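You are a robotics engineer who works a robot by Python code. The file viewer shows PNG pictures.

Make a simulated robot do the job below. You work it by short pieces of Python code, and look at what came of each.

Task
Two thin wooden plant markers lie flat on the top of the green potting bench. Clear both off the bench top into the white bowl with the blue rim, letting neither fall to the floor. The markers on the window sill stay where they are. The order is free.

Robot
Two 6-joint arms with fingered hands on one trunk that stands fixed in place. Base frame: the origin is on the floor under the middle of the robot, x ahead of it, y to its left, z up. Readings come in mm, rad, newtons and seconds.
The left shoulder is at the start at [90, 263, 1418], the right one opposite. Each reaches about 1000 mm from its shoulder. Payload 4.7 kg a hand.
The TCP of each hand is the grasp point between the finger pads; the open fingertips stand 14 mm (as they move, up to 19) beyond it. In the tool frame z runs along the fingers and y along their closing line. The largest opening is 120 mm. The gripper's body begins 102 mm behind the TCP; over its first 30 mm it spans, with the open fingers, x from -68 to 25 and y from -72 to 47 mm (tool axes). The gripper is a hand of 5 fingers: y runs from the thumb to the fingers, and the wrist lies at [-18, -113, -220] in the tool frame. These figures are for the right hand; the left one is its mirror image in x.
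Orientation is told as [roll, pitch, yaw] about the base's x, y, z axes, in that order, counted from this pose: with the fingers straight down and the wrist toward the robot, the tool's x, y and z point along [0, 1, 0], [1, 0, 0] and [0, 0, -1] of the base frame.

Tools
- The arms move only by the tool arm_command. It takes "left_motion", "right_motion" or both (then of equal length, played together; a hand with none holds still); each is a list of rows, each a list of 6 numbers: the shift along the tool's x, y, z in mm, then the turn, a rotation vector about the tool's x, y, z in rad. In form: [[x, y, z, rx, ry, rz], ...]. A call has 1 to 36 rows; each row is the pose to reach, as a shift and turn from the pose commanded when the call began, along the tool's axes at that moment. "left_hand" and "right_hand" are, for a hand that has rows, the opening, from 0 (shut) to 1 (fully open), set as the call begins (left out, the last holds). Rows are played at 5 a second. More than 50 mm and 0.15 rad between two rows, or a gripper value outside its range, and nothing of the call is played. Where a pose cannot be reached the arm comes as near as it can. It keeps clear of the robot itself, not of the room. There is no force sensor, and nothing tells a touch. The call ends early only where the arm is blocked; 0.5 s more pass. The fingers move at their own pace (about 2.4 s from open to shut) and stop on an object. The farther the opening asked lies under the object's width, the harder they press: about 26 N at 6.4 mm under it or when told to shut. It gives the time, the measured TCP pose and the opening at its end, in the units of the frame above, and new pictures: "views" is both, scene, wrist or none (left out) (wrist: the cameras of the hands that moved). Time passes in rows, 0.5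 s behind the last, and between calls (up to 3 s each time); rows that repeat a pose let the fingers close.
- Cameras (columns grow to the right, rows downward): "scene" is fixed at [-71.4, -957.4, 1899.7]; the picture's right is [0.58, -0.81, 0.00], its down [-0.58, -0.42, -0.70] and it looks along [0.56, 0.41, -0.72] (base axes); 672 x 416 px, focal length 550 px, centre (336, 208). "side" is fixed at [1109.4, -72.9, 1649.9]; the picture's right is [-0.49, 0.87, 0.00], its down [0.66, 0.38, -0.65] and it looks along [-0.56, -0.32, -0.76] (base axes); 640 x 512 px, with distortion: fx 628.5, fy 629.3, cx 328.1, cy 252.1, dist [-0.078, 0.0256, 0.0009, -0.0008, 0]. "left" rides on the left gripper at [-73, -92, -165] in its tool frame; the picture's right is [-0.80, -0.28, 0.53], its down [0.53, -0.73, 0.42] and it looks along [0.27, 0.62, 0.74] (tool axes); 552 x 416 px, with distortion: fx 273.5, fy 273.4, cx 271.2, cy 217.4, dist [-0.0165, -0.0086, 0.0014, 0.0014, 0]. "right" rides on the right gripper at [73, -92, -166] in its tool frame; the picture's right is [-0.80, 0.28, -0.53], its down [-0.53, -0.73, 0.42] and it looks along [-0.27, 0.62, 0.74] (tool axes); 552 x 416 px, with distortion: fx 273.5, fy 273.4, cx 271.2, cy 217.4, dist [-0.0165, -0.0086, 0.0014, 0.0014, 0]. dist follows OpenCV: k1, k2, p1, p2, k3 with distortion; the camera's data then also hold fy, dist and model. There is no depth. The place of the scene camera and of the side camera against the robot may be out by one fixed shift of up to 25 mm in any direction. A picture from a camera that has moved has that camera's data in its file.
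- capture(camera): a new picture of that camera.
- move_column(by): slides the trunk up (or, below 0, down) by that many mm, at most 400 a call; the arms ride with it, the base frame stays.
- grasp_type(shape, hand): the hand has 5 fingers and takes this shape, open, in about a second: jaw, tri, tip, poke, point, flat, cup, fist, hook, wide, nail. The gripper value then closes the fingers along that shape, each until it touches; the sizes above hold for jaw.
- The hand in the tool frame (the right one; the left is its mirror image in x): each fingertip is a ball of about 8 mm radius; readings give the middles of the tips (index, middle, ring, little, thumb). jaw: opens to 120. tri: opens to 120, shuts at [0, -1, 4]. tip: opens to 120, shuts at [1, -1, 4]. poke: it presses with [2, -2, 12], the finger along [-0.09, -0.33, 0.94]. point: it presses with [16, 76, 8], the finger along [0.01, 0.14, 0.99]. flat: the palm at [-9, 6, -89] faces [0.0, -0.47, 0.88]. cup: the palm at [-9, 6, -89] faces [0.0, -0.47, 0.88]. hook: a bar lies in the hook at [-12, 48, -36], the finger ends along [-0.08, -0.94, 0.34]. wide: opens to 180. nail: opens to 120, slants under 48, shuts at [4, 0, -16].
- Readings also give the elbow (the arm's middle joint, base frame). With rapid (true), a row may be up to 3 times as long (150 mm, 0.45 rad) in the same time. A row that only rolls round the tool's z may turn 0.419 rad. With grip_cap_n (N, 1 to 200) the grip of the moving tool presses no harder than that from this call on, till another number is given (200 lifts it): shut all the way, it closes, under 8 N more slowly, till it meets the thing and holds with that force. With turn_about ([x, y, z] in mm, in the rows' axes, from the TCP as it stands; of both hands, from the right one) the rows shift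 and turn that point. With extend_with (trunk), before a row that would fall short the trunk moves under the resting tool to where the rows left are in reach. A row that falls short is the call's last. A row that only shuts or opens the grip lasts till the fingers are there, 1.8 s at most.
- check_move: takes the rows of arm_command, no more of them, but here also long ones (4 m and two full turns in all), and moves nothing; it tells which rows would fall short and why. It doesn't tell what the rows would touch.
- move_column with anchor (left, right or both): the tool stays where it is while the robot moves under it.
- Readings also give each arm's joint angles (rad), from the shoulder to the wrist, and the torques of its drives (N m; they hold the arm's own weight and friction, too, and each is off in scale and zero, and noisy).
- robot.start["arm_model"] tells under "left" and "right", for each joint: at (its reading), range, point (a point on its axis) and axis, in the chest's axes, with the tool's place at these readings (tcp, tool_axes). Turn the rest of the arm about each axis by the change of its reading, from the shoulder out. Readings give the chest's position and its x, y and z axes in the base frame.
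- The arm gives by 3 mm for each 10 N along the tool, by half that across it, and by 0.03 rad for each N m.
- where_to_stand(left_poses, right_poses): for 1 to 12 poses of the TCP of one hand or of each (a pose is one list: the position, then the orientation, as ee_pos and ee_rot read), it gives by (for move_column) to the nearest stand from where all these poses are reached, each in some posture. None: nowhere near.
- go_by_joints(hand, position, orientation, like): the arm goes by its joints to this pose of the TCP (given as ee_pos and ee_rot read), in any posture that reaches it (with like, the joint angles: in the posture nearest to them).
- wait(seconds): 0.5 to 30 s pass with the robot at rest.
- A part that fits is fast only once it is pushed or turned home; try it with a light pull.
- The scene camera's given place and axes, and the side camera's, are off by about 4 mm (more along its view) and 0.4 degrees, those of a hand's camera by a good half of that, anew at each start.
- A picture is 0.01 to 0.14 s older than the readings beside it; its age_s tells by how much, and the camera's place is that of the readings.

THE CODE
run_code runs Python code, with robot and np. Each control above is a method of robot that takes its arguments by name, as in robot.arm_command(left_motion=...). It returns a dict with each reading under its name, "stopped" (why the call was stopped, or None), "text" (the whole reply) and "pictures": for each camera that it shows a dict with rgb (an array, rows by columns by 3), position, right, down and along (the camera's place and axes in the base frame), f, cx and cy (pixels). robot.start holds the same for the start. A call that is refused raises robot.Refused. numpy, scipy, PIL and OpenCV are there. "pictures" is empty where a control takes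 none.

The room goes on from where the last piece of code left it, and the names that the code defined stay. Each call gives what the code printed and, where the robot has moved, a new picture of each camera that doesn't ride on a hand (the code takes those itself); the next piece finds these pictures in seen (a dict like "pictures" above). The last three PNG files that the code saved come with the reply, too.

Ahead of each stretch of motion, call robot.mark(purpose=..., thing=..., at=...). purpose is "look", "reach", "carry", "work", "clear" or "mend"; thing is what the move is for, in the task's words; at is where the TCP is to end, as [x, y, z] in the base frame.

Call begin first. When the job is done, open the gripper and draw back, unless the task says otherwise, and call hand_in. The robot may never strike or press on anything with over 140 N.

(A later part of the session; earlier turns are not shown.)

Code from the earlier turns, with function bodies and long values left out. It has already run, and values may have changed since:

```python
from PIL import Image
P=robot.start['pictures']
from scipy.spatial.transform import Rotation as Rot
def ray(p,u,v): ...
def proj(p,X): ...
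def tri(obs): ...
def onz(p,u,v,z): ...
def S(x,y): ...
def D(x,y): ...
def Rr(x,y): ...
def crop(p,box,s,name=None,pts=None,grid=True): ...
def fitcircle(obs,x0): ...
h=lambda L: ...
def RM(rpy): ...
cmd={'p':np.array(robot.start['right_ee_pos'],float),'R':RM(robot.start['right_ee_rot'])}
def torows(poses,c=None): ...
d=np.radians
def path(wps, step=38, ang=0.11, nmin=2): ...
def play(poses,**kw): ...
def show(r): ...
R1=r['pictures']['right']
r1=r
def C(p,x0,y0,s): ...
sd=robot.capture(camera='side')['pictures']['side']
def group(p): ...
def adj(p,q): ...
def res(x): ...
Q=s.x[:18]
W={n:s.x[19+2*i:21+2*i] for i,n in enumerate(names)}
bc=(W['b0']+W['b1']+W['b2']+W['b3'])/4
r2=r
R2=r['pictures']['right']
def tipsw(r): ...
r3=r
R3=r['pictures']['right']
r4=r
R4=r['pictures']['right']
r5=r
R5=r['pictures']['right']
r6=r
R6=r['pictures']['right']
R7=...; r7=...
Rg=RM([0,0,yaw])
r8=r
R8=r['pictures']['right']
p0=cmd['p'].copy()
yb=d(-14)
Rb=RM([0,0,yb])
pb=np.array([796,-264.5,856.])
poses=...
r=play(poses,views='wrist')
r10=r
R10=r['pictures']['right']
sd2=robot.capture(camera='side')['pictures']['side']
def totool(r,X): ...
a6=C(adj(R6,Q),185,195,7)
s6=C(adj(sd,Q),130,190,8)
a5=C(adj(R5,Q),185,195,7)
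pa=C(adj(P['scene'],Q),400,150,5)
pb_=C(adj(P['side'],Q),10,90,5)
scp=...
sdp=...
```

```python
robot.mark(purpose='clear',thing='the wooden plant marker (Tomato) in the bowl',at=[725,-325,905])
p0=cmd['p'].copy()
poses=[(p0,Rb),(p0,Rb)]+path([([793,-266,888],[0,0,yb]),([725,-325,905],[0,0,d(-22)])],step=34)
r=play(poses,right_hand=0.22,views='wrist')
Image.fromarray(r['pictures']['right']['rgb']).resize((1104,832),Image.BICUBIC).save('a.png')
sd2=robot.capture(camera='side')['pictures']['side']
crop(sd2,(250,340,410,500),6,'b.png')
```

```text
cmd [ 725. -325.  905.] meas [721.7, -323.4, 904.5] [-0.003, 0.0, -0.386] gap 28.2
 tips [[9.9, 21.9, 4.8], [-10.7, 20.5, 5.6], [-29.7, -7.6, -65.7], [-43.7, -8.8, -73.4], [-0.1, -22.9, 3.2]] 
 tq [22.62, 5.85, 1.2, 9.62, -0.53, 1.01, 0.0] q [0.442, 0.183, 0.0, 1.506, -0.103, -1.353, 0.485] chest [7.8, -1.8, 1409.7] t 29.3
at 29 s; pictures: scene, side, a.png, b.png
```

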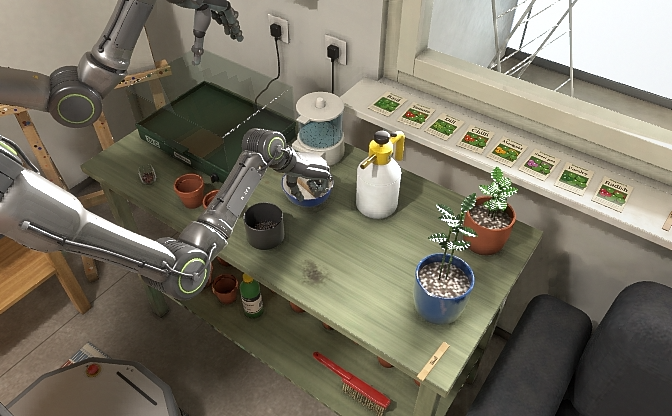

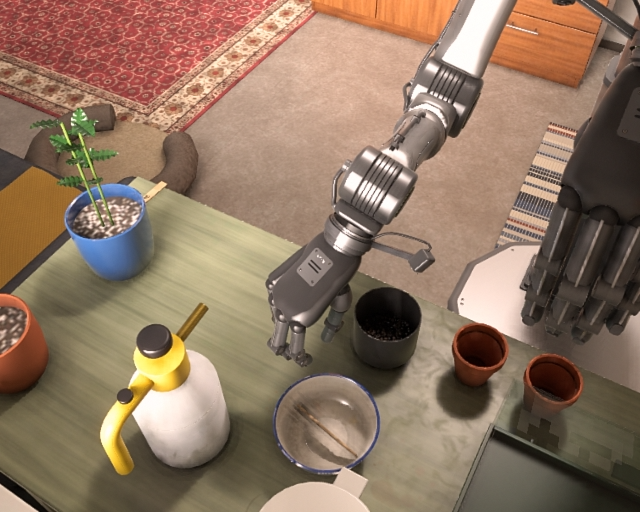

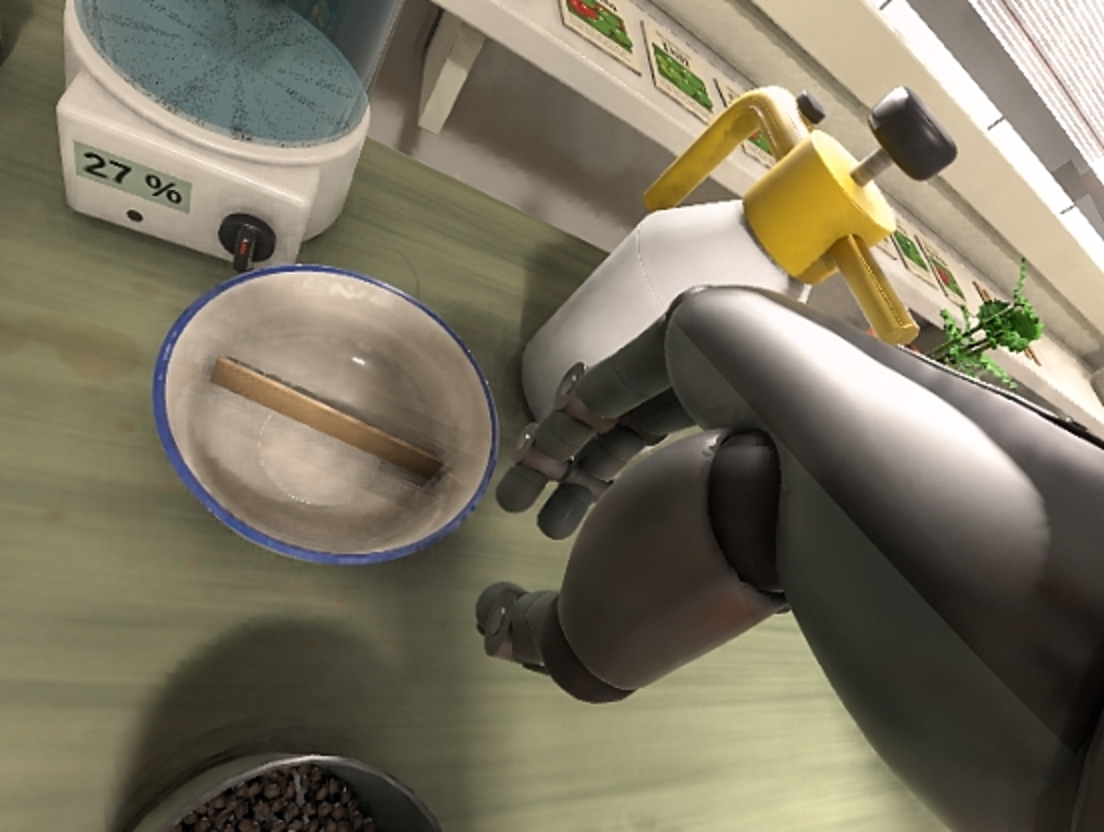

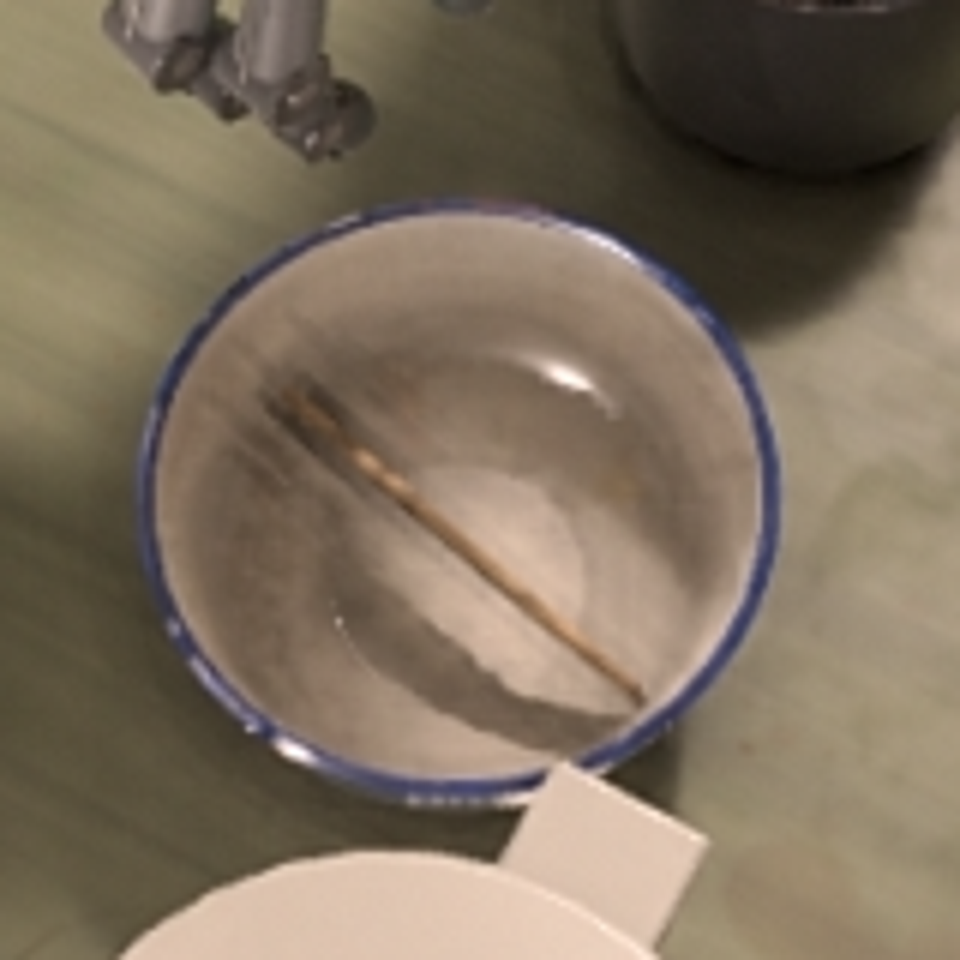

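```python
yaw=d(-94.1);Rg=RM([0,0,yaw])
gb=np.r_[bc,0]+Rg@np.array([-4,0.5,0]);gb[2]=806;print(gb)
leg1=path([([650,-430,890],[0,0,d(-40)])],step=40)
save=dict(cmd);cmd['p'],cmd['R']=leg1[-1]
leg2=path([([560,-590,862],[0,0,d(-70)]),([532,-720,838],[0,0,d(-90)]),([541,-788,826],[0,0,yaw]),([gb[0]+1.5,gb[1]-1.5,812],[0,0,yaw])],step=36)
cmd.update(save)
print(len(leg1),len(leg2))
for p,R in leg2:
    cam=p+R@[73,-92,-166];kn=p+R@[28,62,-50]
    print(p.round(0),cam.round(0),round(np.linalg.norm(cam-[654,-693,1041])),round(np.hypot(*(kn[:2]-[679,-737]))))
print(robot.check_move(right_motion=torows(leg1+leg2+[(np.r_[gb[:2],790],Rg)]))['text'])
```

```text
[ 544.22956525 -798.800038    806.        ]
5 15
[ 644. -438.  889.] [ 624. -322. 1055.] 372 280
[ 632. -454.  886.] [ 618. -337. 1052.] 358 260
[ 615. -478.  882.] [ 611. -361. 1048.] 335 229
[ 597. -506.  877.] [ 605. -389. 1043.] 308 197
[ 582. -534.  872.] [ 600. -418. 1038.] 280 168
[ 570. -563.  867.] [ 598. -449. 1033.] 250 142
[ 559. -593.  862.] [ 597. -482. 1028.] 219 120
[ 550. -623.  856.] [ 598. -516. 1022.] 187 106
[ 541. -654.  850.] [ 599. -552. 1016.] 153 104
[ 535. -686.  844.] [ 601. -589. 1010.] 120 113
[ 532. -718.  838.] [ 605. -626. 1004.] 91 126
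[ 534. -751.  834.] [ 611. -662. 1000.] 67 142
[ 539. -780.  829.] [ 618. -693.  995.] 58 158
[ 543. -794.  820.] [ 622. -708.  986.] 65 165
[ 546. -800.  812.] [ 625. -714.  978.] 72 168
every row is in reach
right fingertips at the last pose, as now bent (base frame): [[550.0, -821.0, 787.0], [529.0, -818.0, 787.0], [513.0, -788.0, 858.0], [499.0, -786.0, 866.0], [543.0, -775.0, 788.0]]
at 29 s; pictures: scene, side
```

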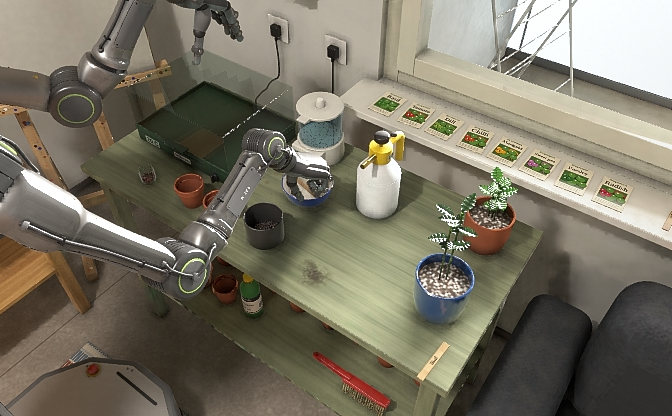

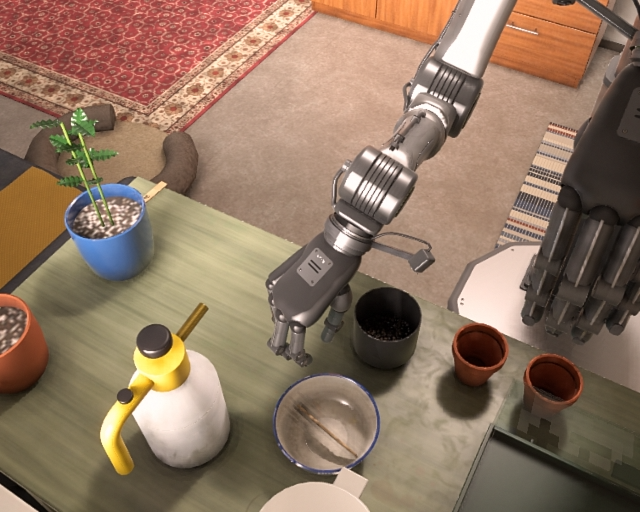

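```python
robot.mark(purpose='reach',thing='the wooden plant marker (Basil) at the bench edge',at=[544,-799,794])
r=play(leg1)
r=robot.grasp_type(shape='nail',hand='right')
r=play(leg2,right_hand=26/120,views='wrist');r11=r;R11=r['pictures']['right']
tw=tipsw(r);print(tw[[0,4]],tw[[0,4]].mean(0))
mb=[np.r_[W[n],802.5] for n in ('b0','b1','b2','b3')]
crop(R11,(165,175,345,355),6,'a.png',pts=proj(adj(R11,Q),np.r_[tw[[0,4]],mb]))
Image.fromarray(R11['rgb']).resize((1104,832),Image.BICUBIC).save('b.png')
sc4=robot.capture(camera='scene')['pictures']['scene']
crop(sc4,(370,220,520,400),6,'c.png',pts=proj(adj(sc4,Q),np.r_[tw[[0,4]],mb]))
```

```text
cmd [ 650. -430.  890.] meas [648.1, -429.0, 890.1] [-0.002, 0.002, -0.701] gap 28.2
 tips [[9.9, 21.9, 4.8], [-10.7, 20.5, 5.6], [-29.7, -7.6, -65.7], [-43.7, -8.8, -73.4], [-0.1, -22.9, 3.2]] 
 tq [19.07, 10.05, 1.16, 8.73, -0.83, 0.95, -0.1] q [0.29, 0.321, 0.0, 1.646, -0.115, -1.454, 0.759] chest [6.2, -1.9, 1409.8] t 30.9
cmd [ 545.7 -800.3  812. ] meas [542.9, -800.0, 814.0] [-0.004, 0.003, -1.647] gap 26.1
 tips [[2.9, 21.9, -15.5], [-9.8, -4.8, -55.9], [-28.3, -7.9, -65.9], [-42.7, -8.9, -73.6], [2.5, -21.5, -16.4]] 
 tq [18.19, 23.04, 1.2, 5.99, -1.13, 0.18, -0.01] q [0.372, 0.74, 0.0, 0.81, 0.066, -1.204, 1.449] chest [6.4, -3.5, 1409.4] t 35.5
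[[ 544.18260511 -822.10817088  829.42250643]
 [ 547.09117739 -778.8068358   830.45429498]] [ 545.63689125 -800.45750334  829.9384007 ]
at 35 s; pictures: scene, side, a.png, b.png, c.png
```

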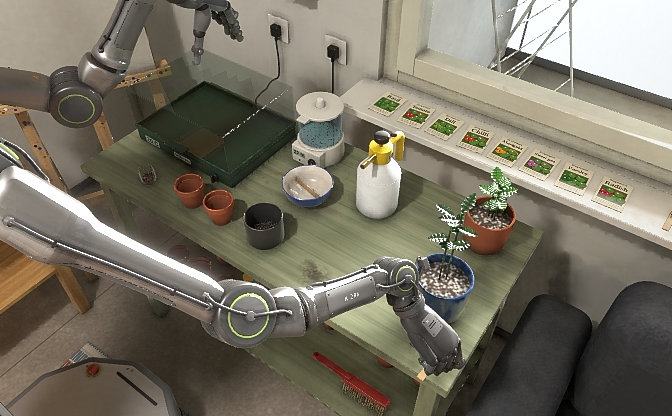

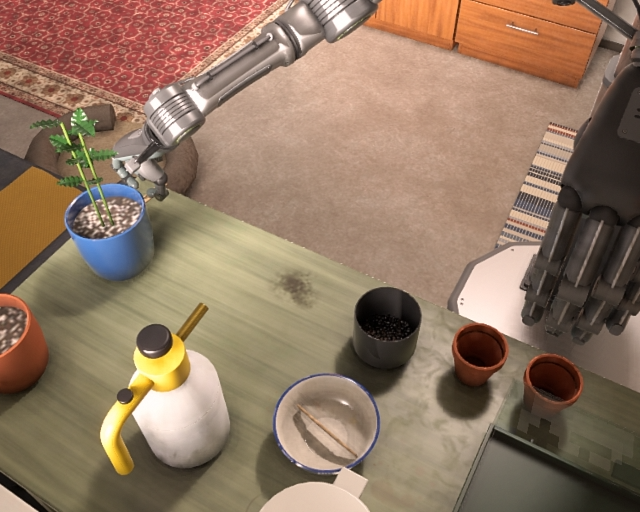

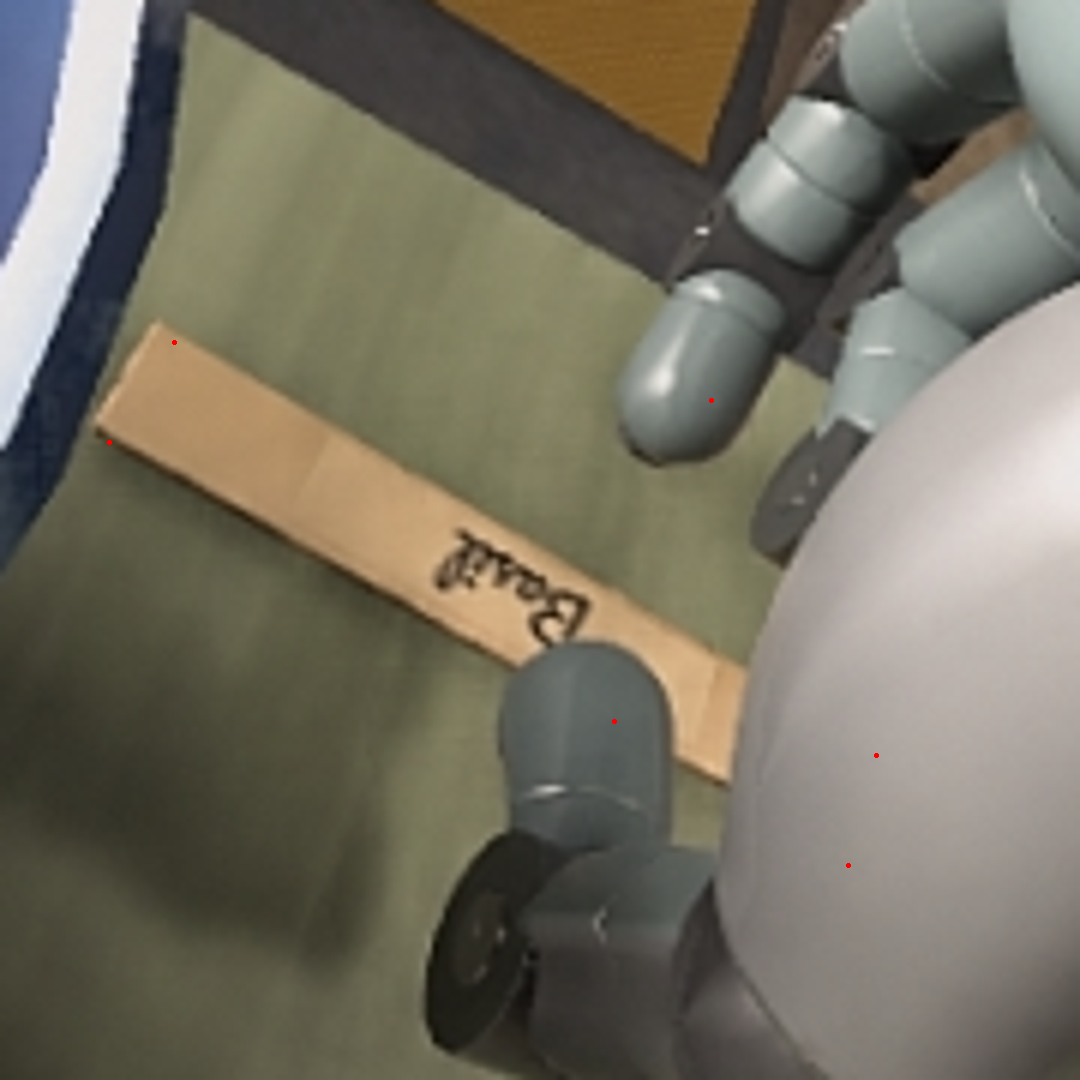

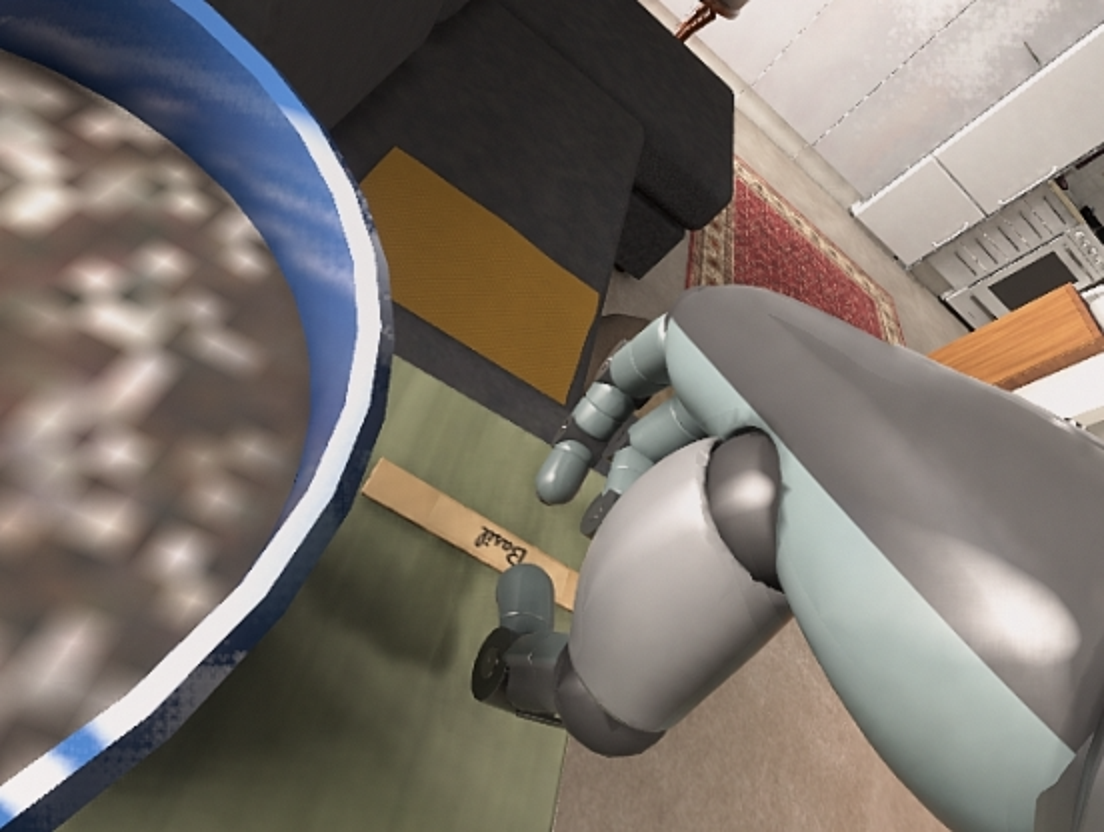

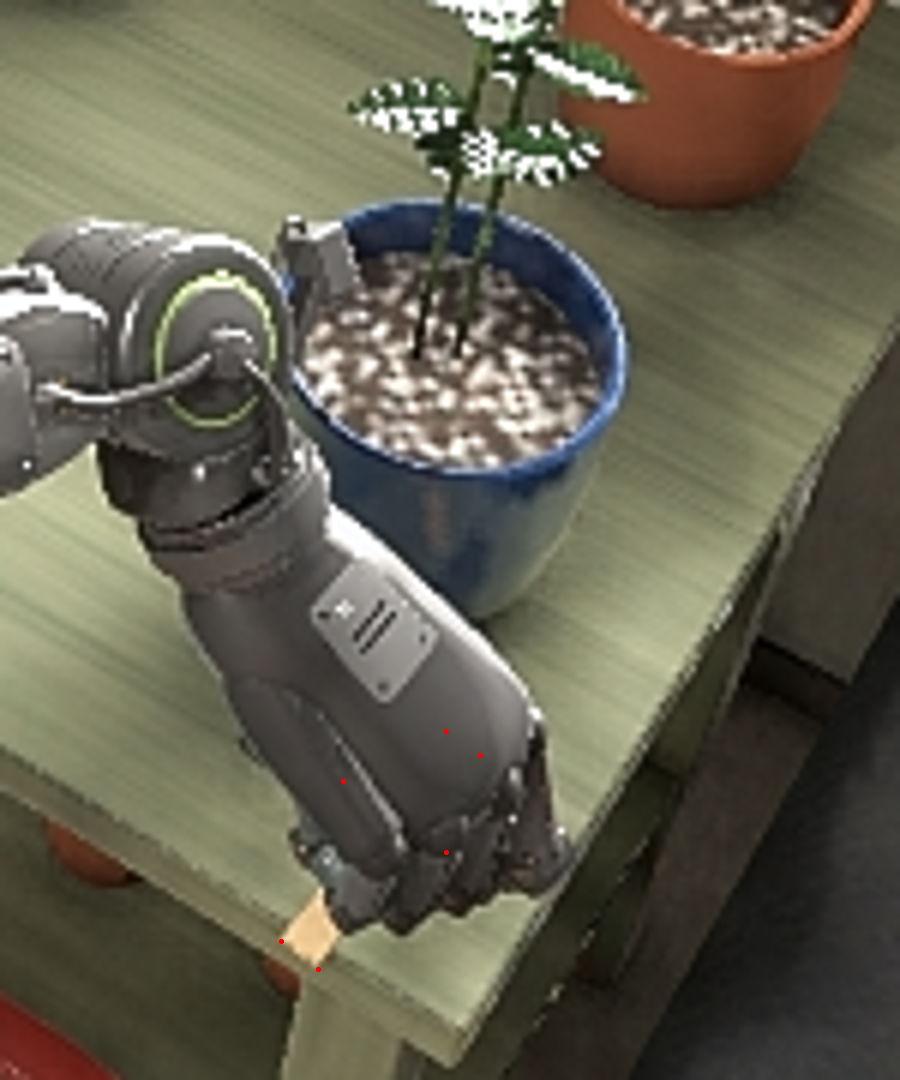

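```python
# camera in the tool frame, averaged over the pictures so far
L=[(r1,R1),(r2,R2),(r3,R3),(r4,R4),(r5,R5),(r6,R6),(r7,R7),(r8,R8),(r10,R10),(r11,R11)]
ct=np.mean([RM(r['right_ee_rot']).T@(p['position']-r['right_ee_pos']) for r,p in L],0)
cR=Rot.from_matrix([RM(r['right_ee_rot']).T@np.c_[p['right'],p['down'],p['along']] for r,p in L]).mean().as_matrix()
CT=dict(R11);CT['position']=ct;CT['right'],CT['down'],CT['along']=cR.T;CT=adj(CT,Q);print(ct)
a=C(CT,165,175,6)
for zz in (11.5,10.5):
    print([onz(*a(*q),zz) for q in [(97,425),(157,322),(515,662),(600,585),(727,779),(745,668)]])
a=C(CT,185,195,7)
print('tomato before closing',[onz(*a(*q),-9.3) for q in [(203,372),(268,245),(520,565),(600,448),(720,672),(765,548)]])
print(np.array(r11['right_ee_pos'])-cmd['p'])
```

```text
[  72.73179501  -91.71182352 -166.13663608]
[array([62.2, -7.7, 11.5]), array([62.5,  7.7, 11.5]), array([ 4.2, -7.5, 11.5]), array([-3.3,  7.7, 11.5]), array([-28.9,  -7.1,  11.5]), array([-27.2,   8.1,  11.5])]
[array([62.3, -8.2, 10.5]), array([62.5,  7.1, 10.5]), array([ 4.5, -8. , 10.5]), array([-2.8,  7.2, 10.5]), array([-28.4,  -7.6,  10.5]), array([-26.7,   7.6,  10.5])]
tomato before closing [array([45. , -7.6, -9.3]), array([45. ,  7.8, -9.3]), array([ 8.8, -8.2, -9.3]), array([ 4.8,  7.9, -9.3]), array([-15.5,  -7.2,  -9.3]), array([-16.9,   8. ,  -9.3])]
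[-2.82956525  0.300038    2.        ]
at 35 s; pictures: none, as the robot has not moved
```

```python
p0=cmd['p']+Rg@np.array([2.5,0,0])
r=play([(np.r_[p0[:2],z],Rg) for z in (804,797,793,790.8)],views='wrist');r12=r;R12=r['pictures']['right']
print(np.array(r['right_ee_pos'])-cmd['p'])
crop(R12,(185,185,325,325),7,'a.png')
```

```text
cmd [ 548.2 -800.5  790.8] meas [546.2, -800.3, 792.8] [0.002, -0.001, -1.643] gap 26.1
 tips [[2.9, 21.9, -15.5], [-9.8, -4.8, -55.9], [-28.3, -7.9, -65.9], [-42.7, -8.9, -73.6], [2.5, -21.5, -16.4]] 
 tq [17.26, 20.73, 1.07, 4.9, -0.75, -0.1, -0.1] q [0.414, 0.716, 0.0, 0.688, 0.033, -1.117, 1.452] chest [6.2, -3.0, 1409.5] t 36.7
[-2.02316721  0.17878161  2.        ]
at 37 s; pictures: scene, side, a.png
```

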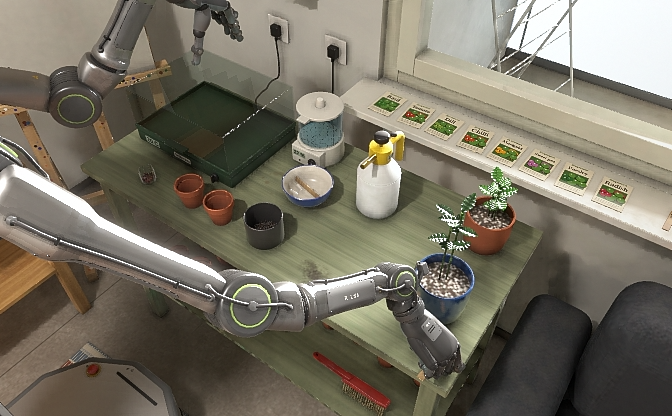

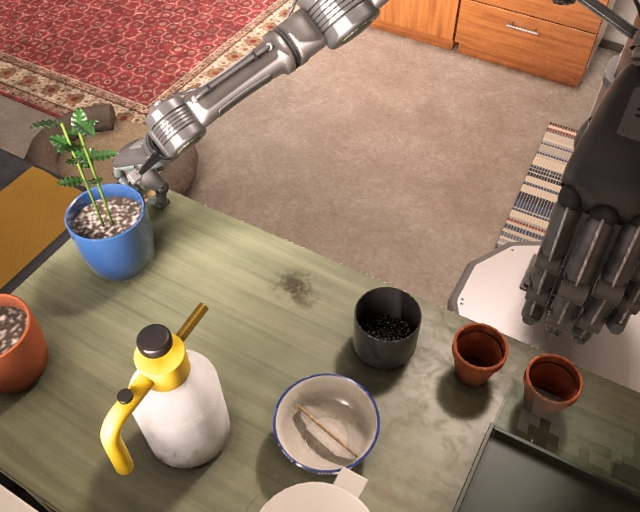

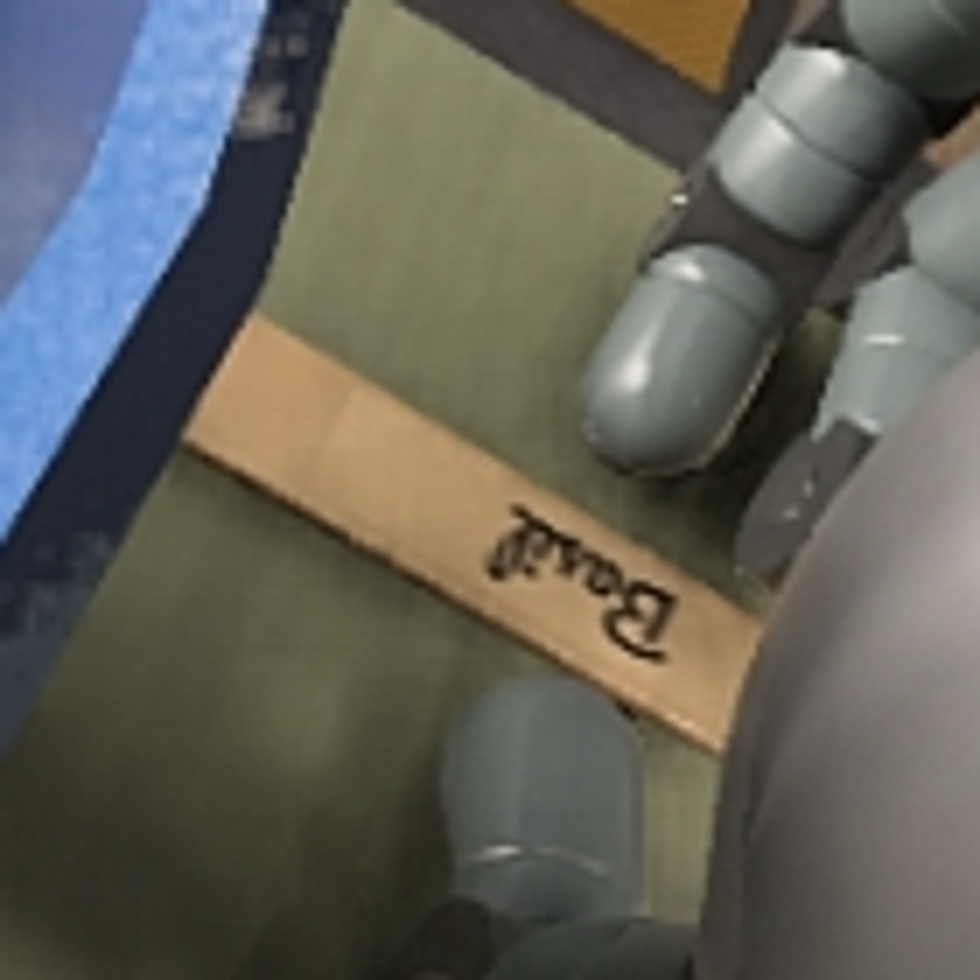

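```python
r=play([(cmd['p'].copy(),Rg)]*6,right_hand=0,grip_cap_n=5,views='wrist');r13=r;R13=r['pictures']['right']
print(np.array(r['right_ee_pos'])-cmd['p'])
crop(R13,(185,185,325,325),7,'a.png');crop(R13,(225,215,315,305),11,'b.png')
```

```text
cmd [ 548.2 -800.5  790.8] meas [545.8, -801.6, 794.1] [0.002, -0.001, -1.643] gap 9.4
 tips [[3.9, 12.0, -14.9], [-10.0, -4.4, -64.9], [-29.2, -7.5, -72.7], [-43.0, -8.0, -80.3], [2.4, -17.1, -16.1]] 
 tq [17.09, 20.37, 1.18, 5.72, -0.34, 0.0, -0.14] q [0.414, 0.716, 0.0, 0.686, 0.031, -1.115, 1.454] chest [6.0, -3.0, 1409.5] t 38.6
[-2.42316721 -1.12121839  3.3       ]
at 39 s; pictures: scene, side, a.png, b.png
```

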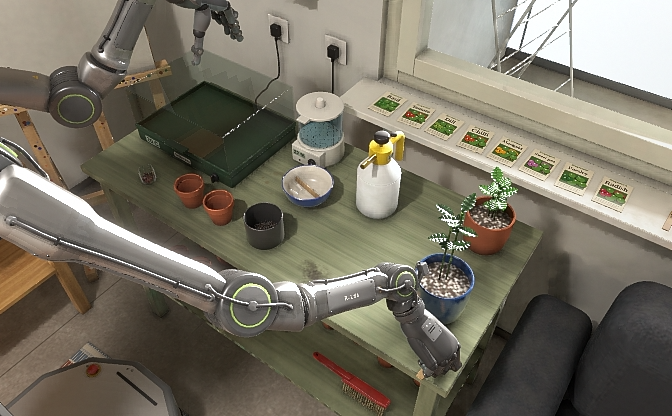

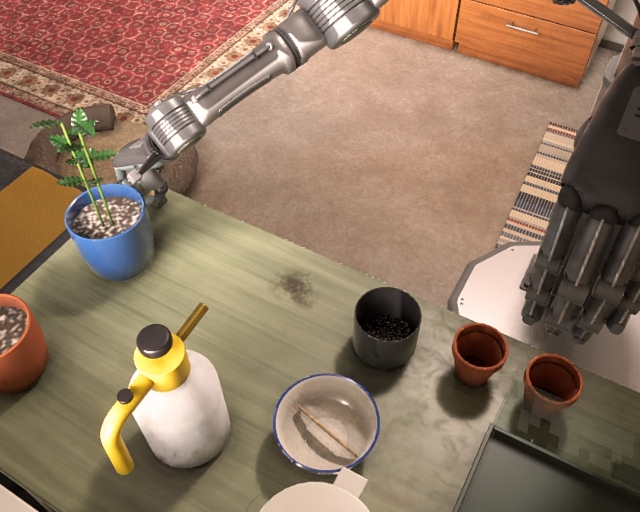

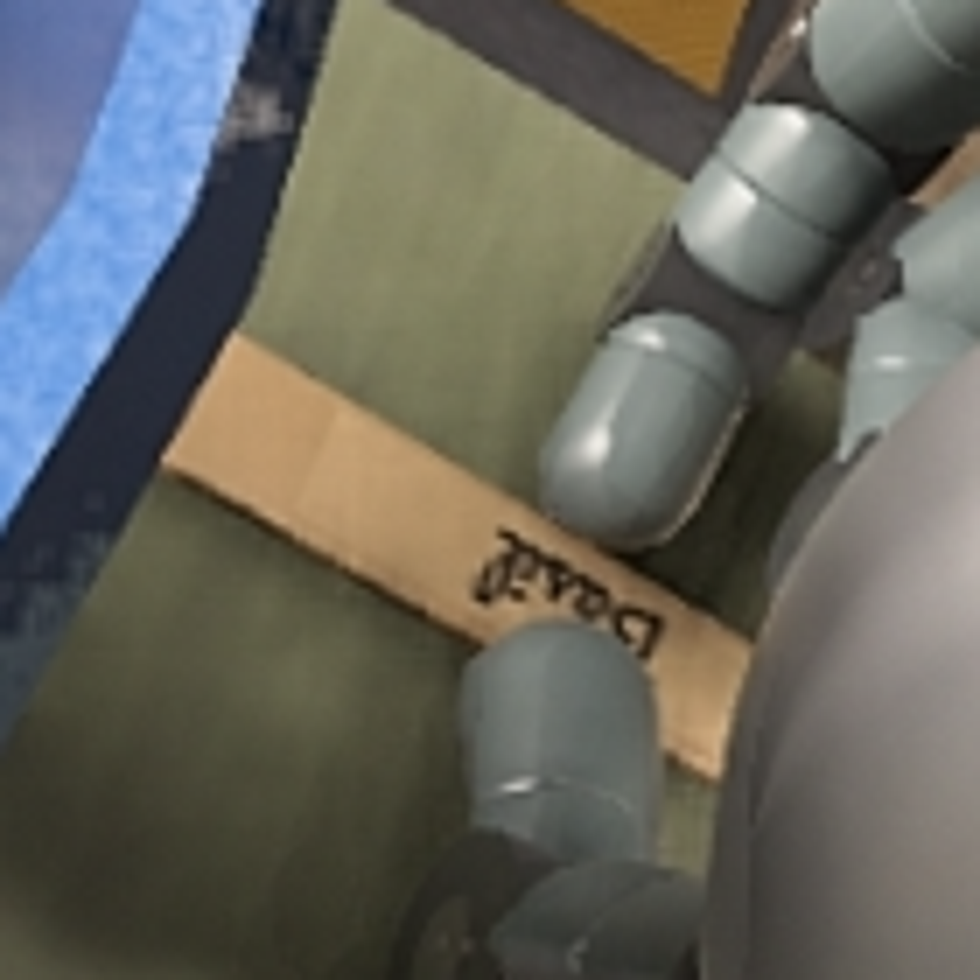

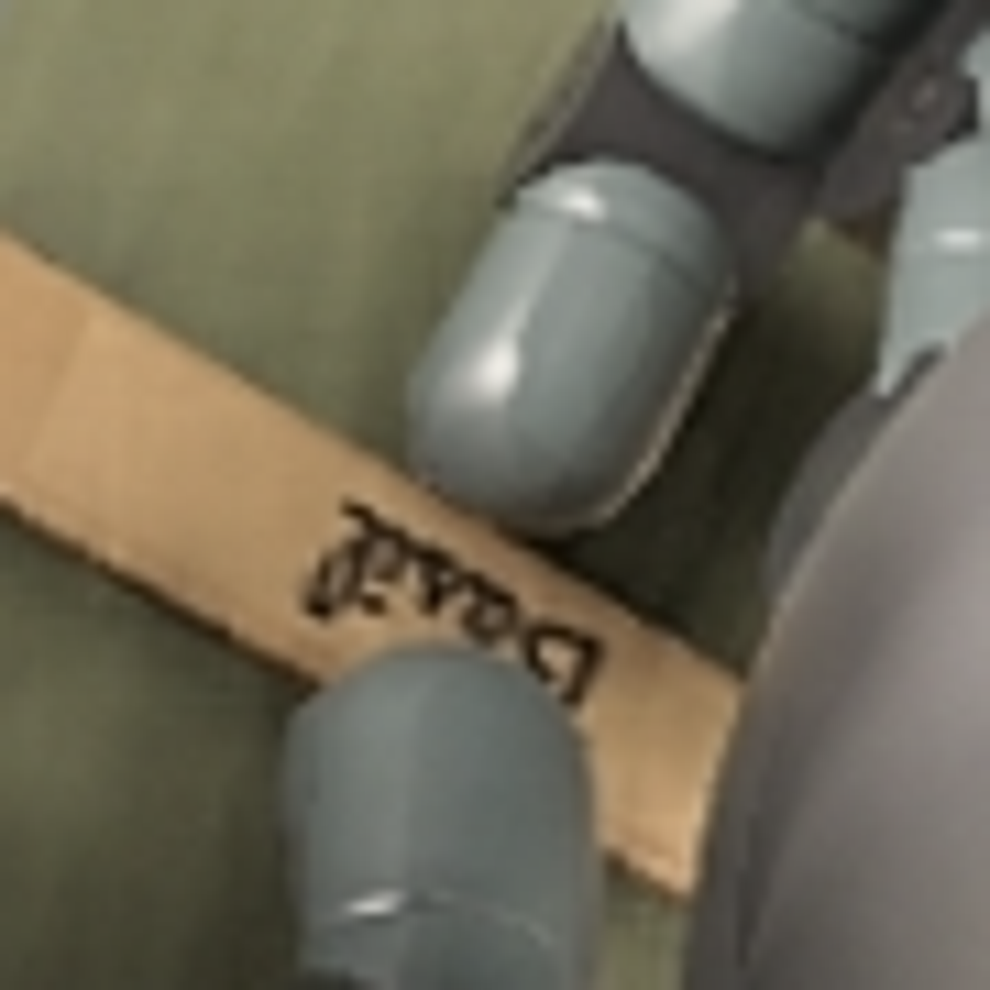

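```python
robot.mark(purpose='carry',thing='the wooden plant marker (Basil) into the white bowl with the blue rim',at=[794,-264,850])
p0=cmd['p'].copy()
lift=[(p0+[0,0,5],Rg),(p0+[0,1,11],Rg)]
save=dict(cmd);cmd['p'],cmd['R']=lift[-1]
leg=path([([553,-745,804],[0,0,d(-92)]),([560,-675,804],[0,0,d(-83)]),([582,-595,804],[0,0,d(-68)])],step=30,ang=0.1)
cmd.update(save)
for p,R in leg:
    print(p.round(0),[round(np.hypot(*((p+R@q)[:2]-[679,-737]))) for q in ([59,6,-7],[59,-10,-7],[25,60,-50],[28,20,-100],[28,-60,-130])],(p+R@[-51,0,0]).round(0))
r=play(lift+leg,views='wrist');r14=r;R14=r['pictures']['right']
crop(R14,(165,185,335,355),6,'a.png');crop(R14,(225,215,315,305),11,'b.png')
sd5=robot.capture(camera='side')['pictures']['side']
crop(sd5,(150,180,280,300),8,'c.png')
```

```text
[ 549. -788.  802.] [94, 84, 157, 127, 98] [ 498. -785.  802.]
[ 551. -764.  804.] [78, 71, 138, 112, 101] [ 500. -762.  804.]
[ 554. -737.  804.] [67, 67, 118, 100, 113] [ 503. -736.  804.]
[ 556. -709.  804.] [68, 75, 101, 95, 131] [ 505. -711.  804.]
[ 559. -682.  804.] [82, 94, 89, 98, 153] [ 508. -687.  804.]
[ 564. -655.  804.] [103, 118, 85, 108, 176] [ 513. -664.  804.]
[ 571. -629.  804.] [128, 144, 89, 123, 199] [ 521. -642.  804.]
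[ 578. -606.  804.] [152, 168, 101, 140, 219] [ 530. -623.  804.]
[ 582. -595.  804.] [164, 179, 109, 148, 228] [ 535. -614.  804.]
cmd [ 582. -595.  804.] meas [579.3, -594.6, 804.2] [0.0, 0.001, -1.185] gap 7.9
 tips [[3.6, 11.9, -13.8], [-10.2, -3.1, -67.3], [-28.8, -5.8, -75.9], [-42.8, -7.0, -83.5], [2.2, -16.9, -15.2]] 
 tq [15.46, 15.8, 1.01, 8.34, -0.96, 0.33, -0.03] q [0.201, 0.499, 0.0, 1.377, -0.108, -1.337, 1.218] chest [6.3, -4.1, 1410.0] t 41.4
at 41 s; pictures: scene, side, a.png, b.png, c.png
```

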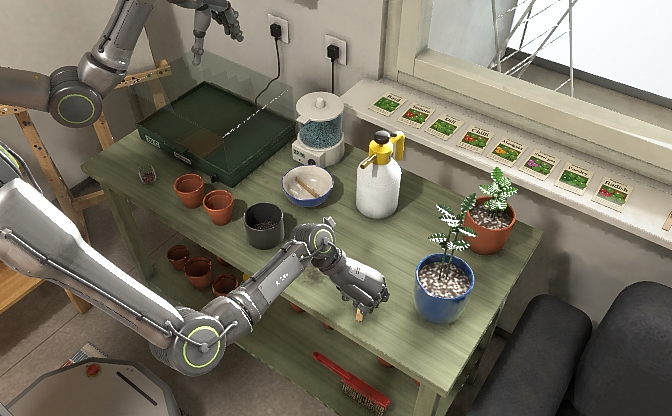

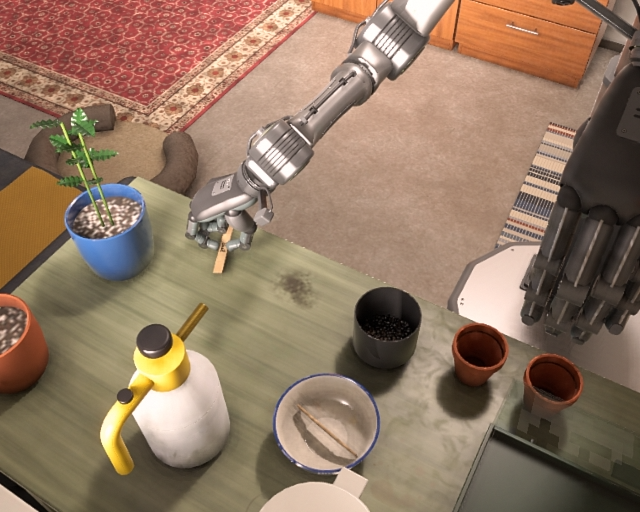

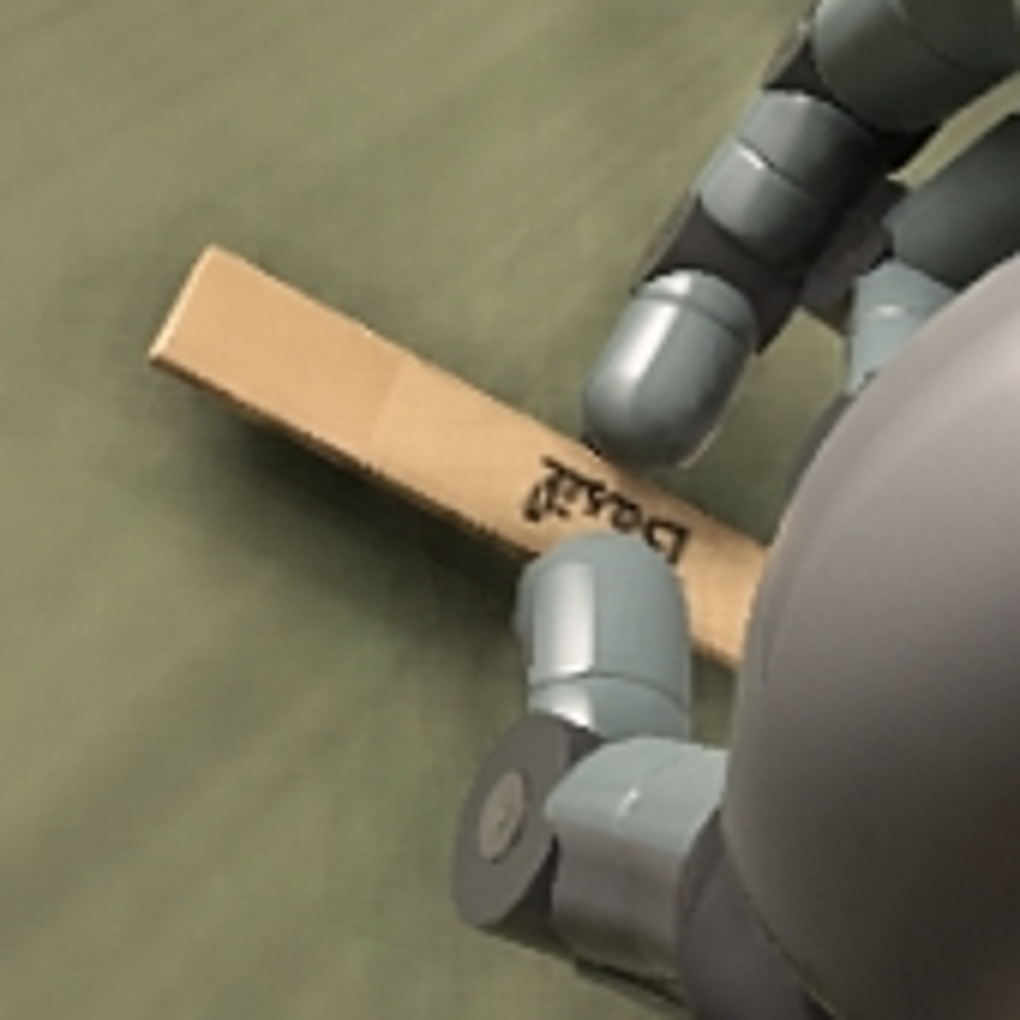

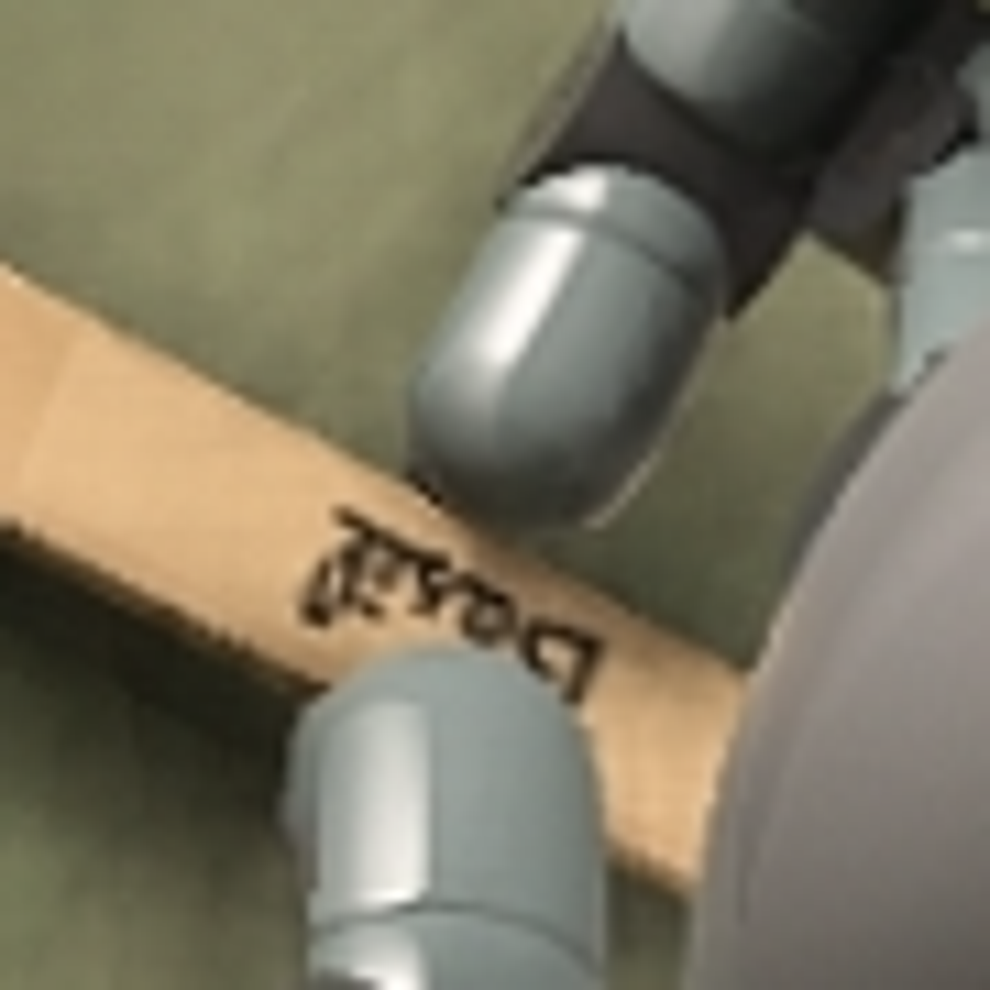

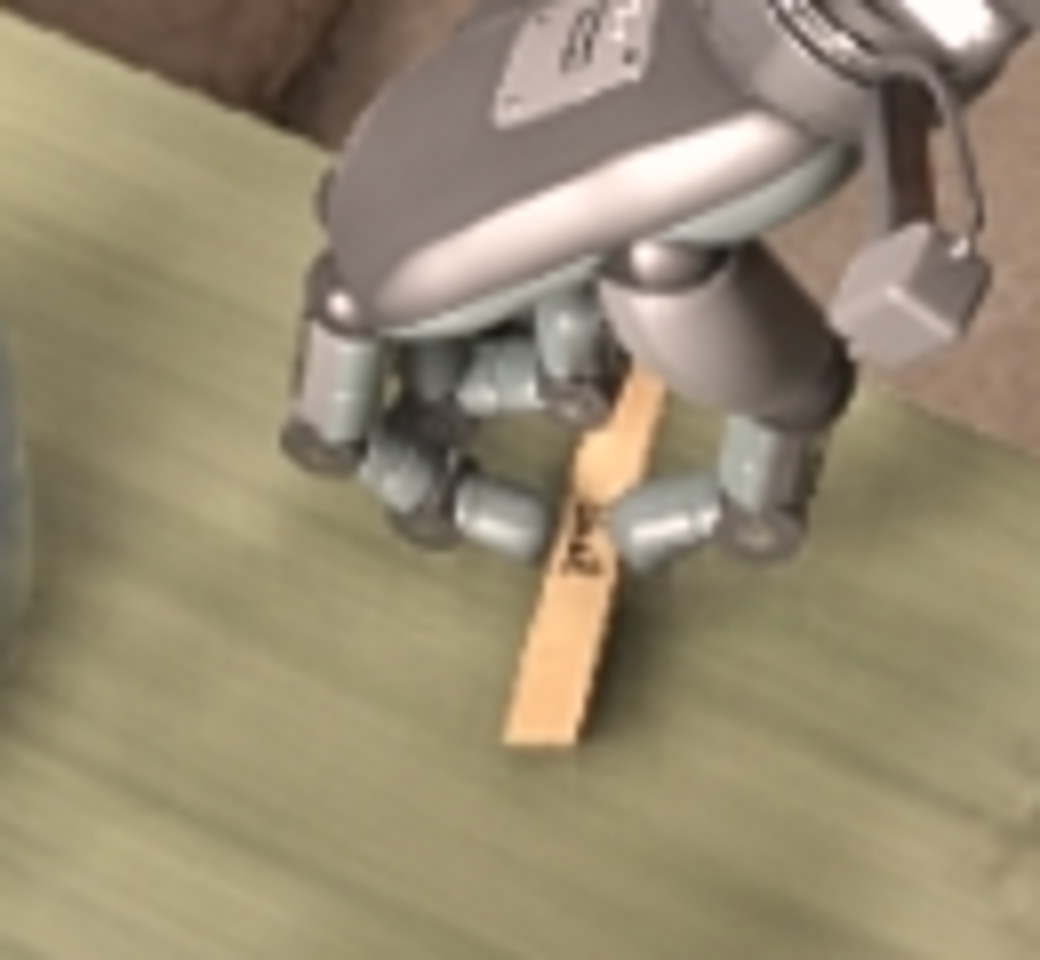

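```python
sc5=robot.capture(camera='scene')['pictures']['scene']
crop(sd5,(265,365,390,485),8,'a.png');crop(sc5,(275,155,345,215),14,'b.png')
```

```text
at 41 s; pictures: a.png, b.png
```

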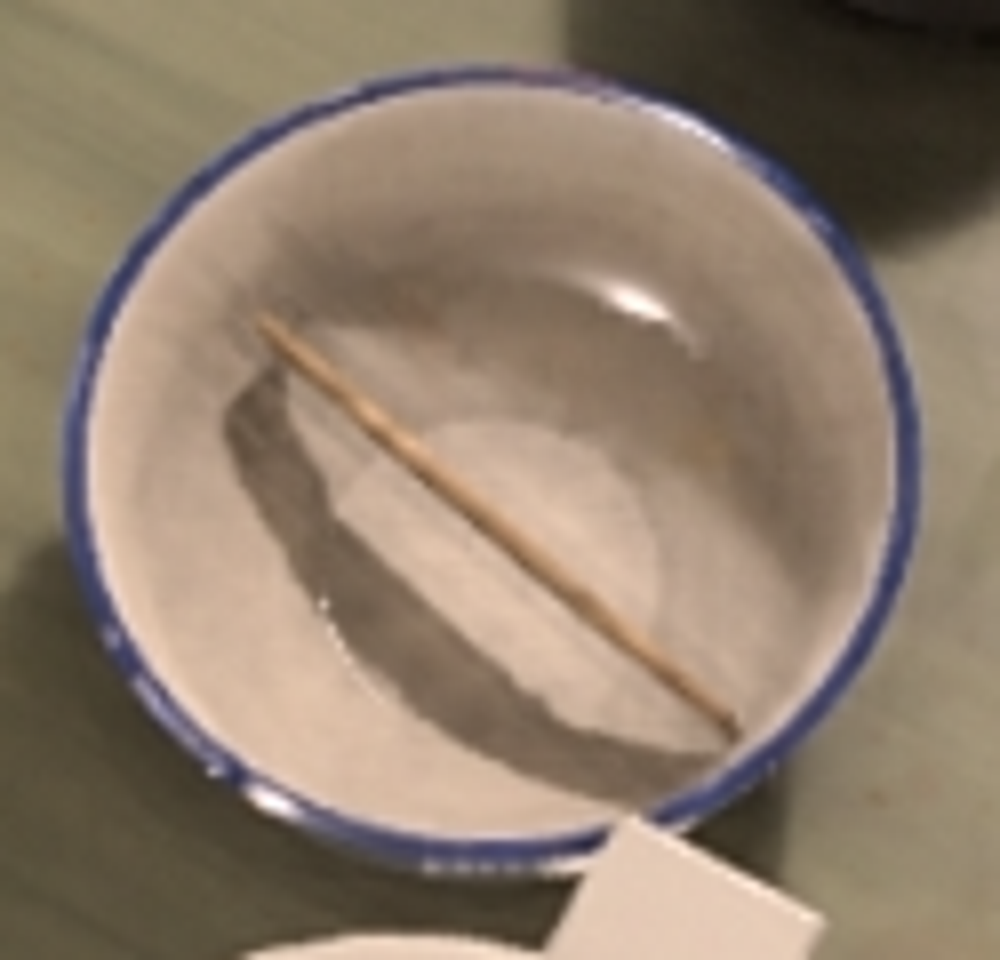

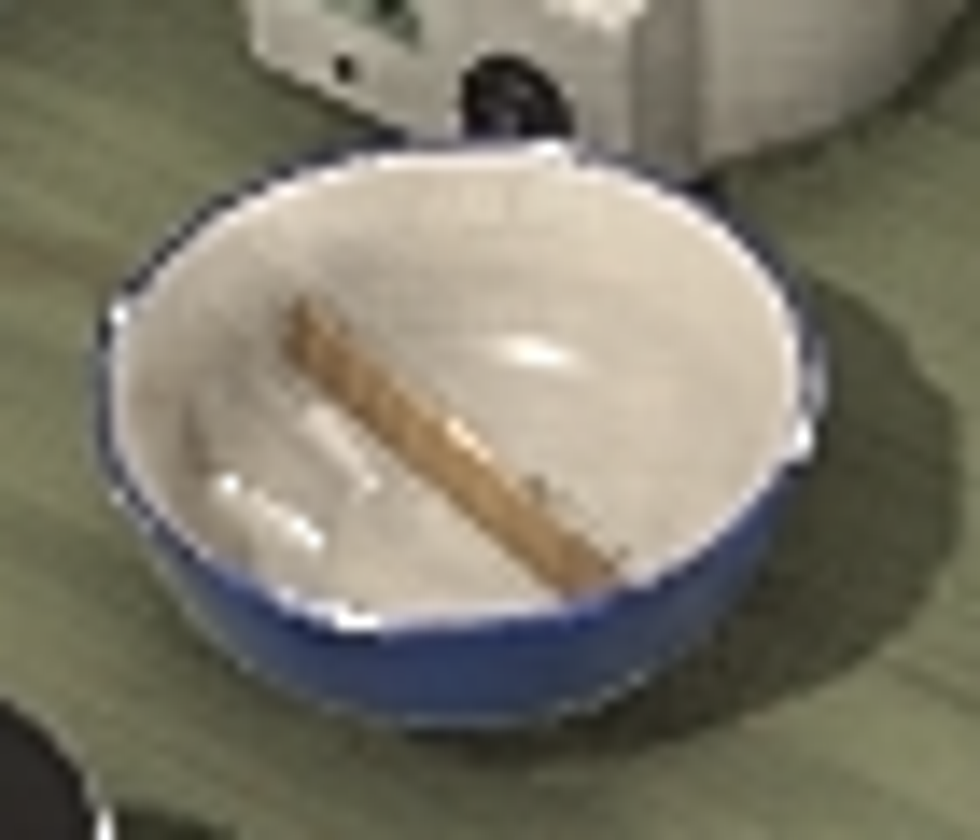

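```python
a=C(adj(sd5,Q),265,365,8);b=C(adj(sc5,Q),275,155,14)
print(tri([a(738,725),b(303,303)]),tri([a(735,738),b(280,355)]))
for z in (836,842,848): print(z,onz(*a(738,725),z),onz(*a(260,318),z),onz(*b(620,578),z))
print(fitcircle([(adj(sd5,Q),[a(*q)[1:] for q in [(63,450),(190,180),(480,64),(780,170),(922,470),(780,755),(490,868),(170,730)]]),(adj(sc5,Q),[b(*q)[1:] for q in [(97,380),(220,195),(480,138),(720,200),(825,385),(690,575),(430,640),(190,580)]])],[790,-260,860,72]))
```

```text
(array([ 809.7, -209.9,  838.7]), [1.4, 1.4]) (array([ 805.9, -209.3,  826.6]), [1.0, 1.0])
836 [ 807.8 -209.2  836. ] [ 782.9 -316.9  836. ] [ 786.5 -309.2  836. ]
842 [ 810.1 -208.2  842. ] [ 785.4 -315.2  842. ] [ 781.7 -312.9  842. ]
848 [ 812.4 -207.3  848. ] [ 787.8 -313.4  848. ] [ 776.8 -316.6  848. ]
(array([ 793.5, -264.4,  859.4,   72.3]), array([-0.6, -0.3, -0.1, -0.6, -0.1, -0.9,  0.2, -0.5, -1.6,  1.3, -0.5,
        1.5,  0.2, -0.5,  0.1,  2.3]))
at 41 s; pictures: none, as the robot has not moved
```

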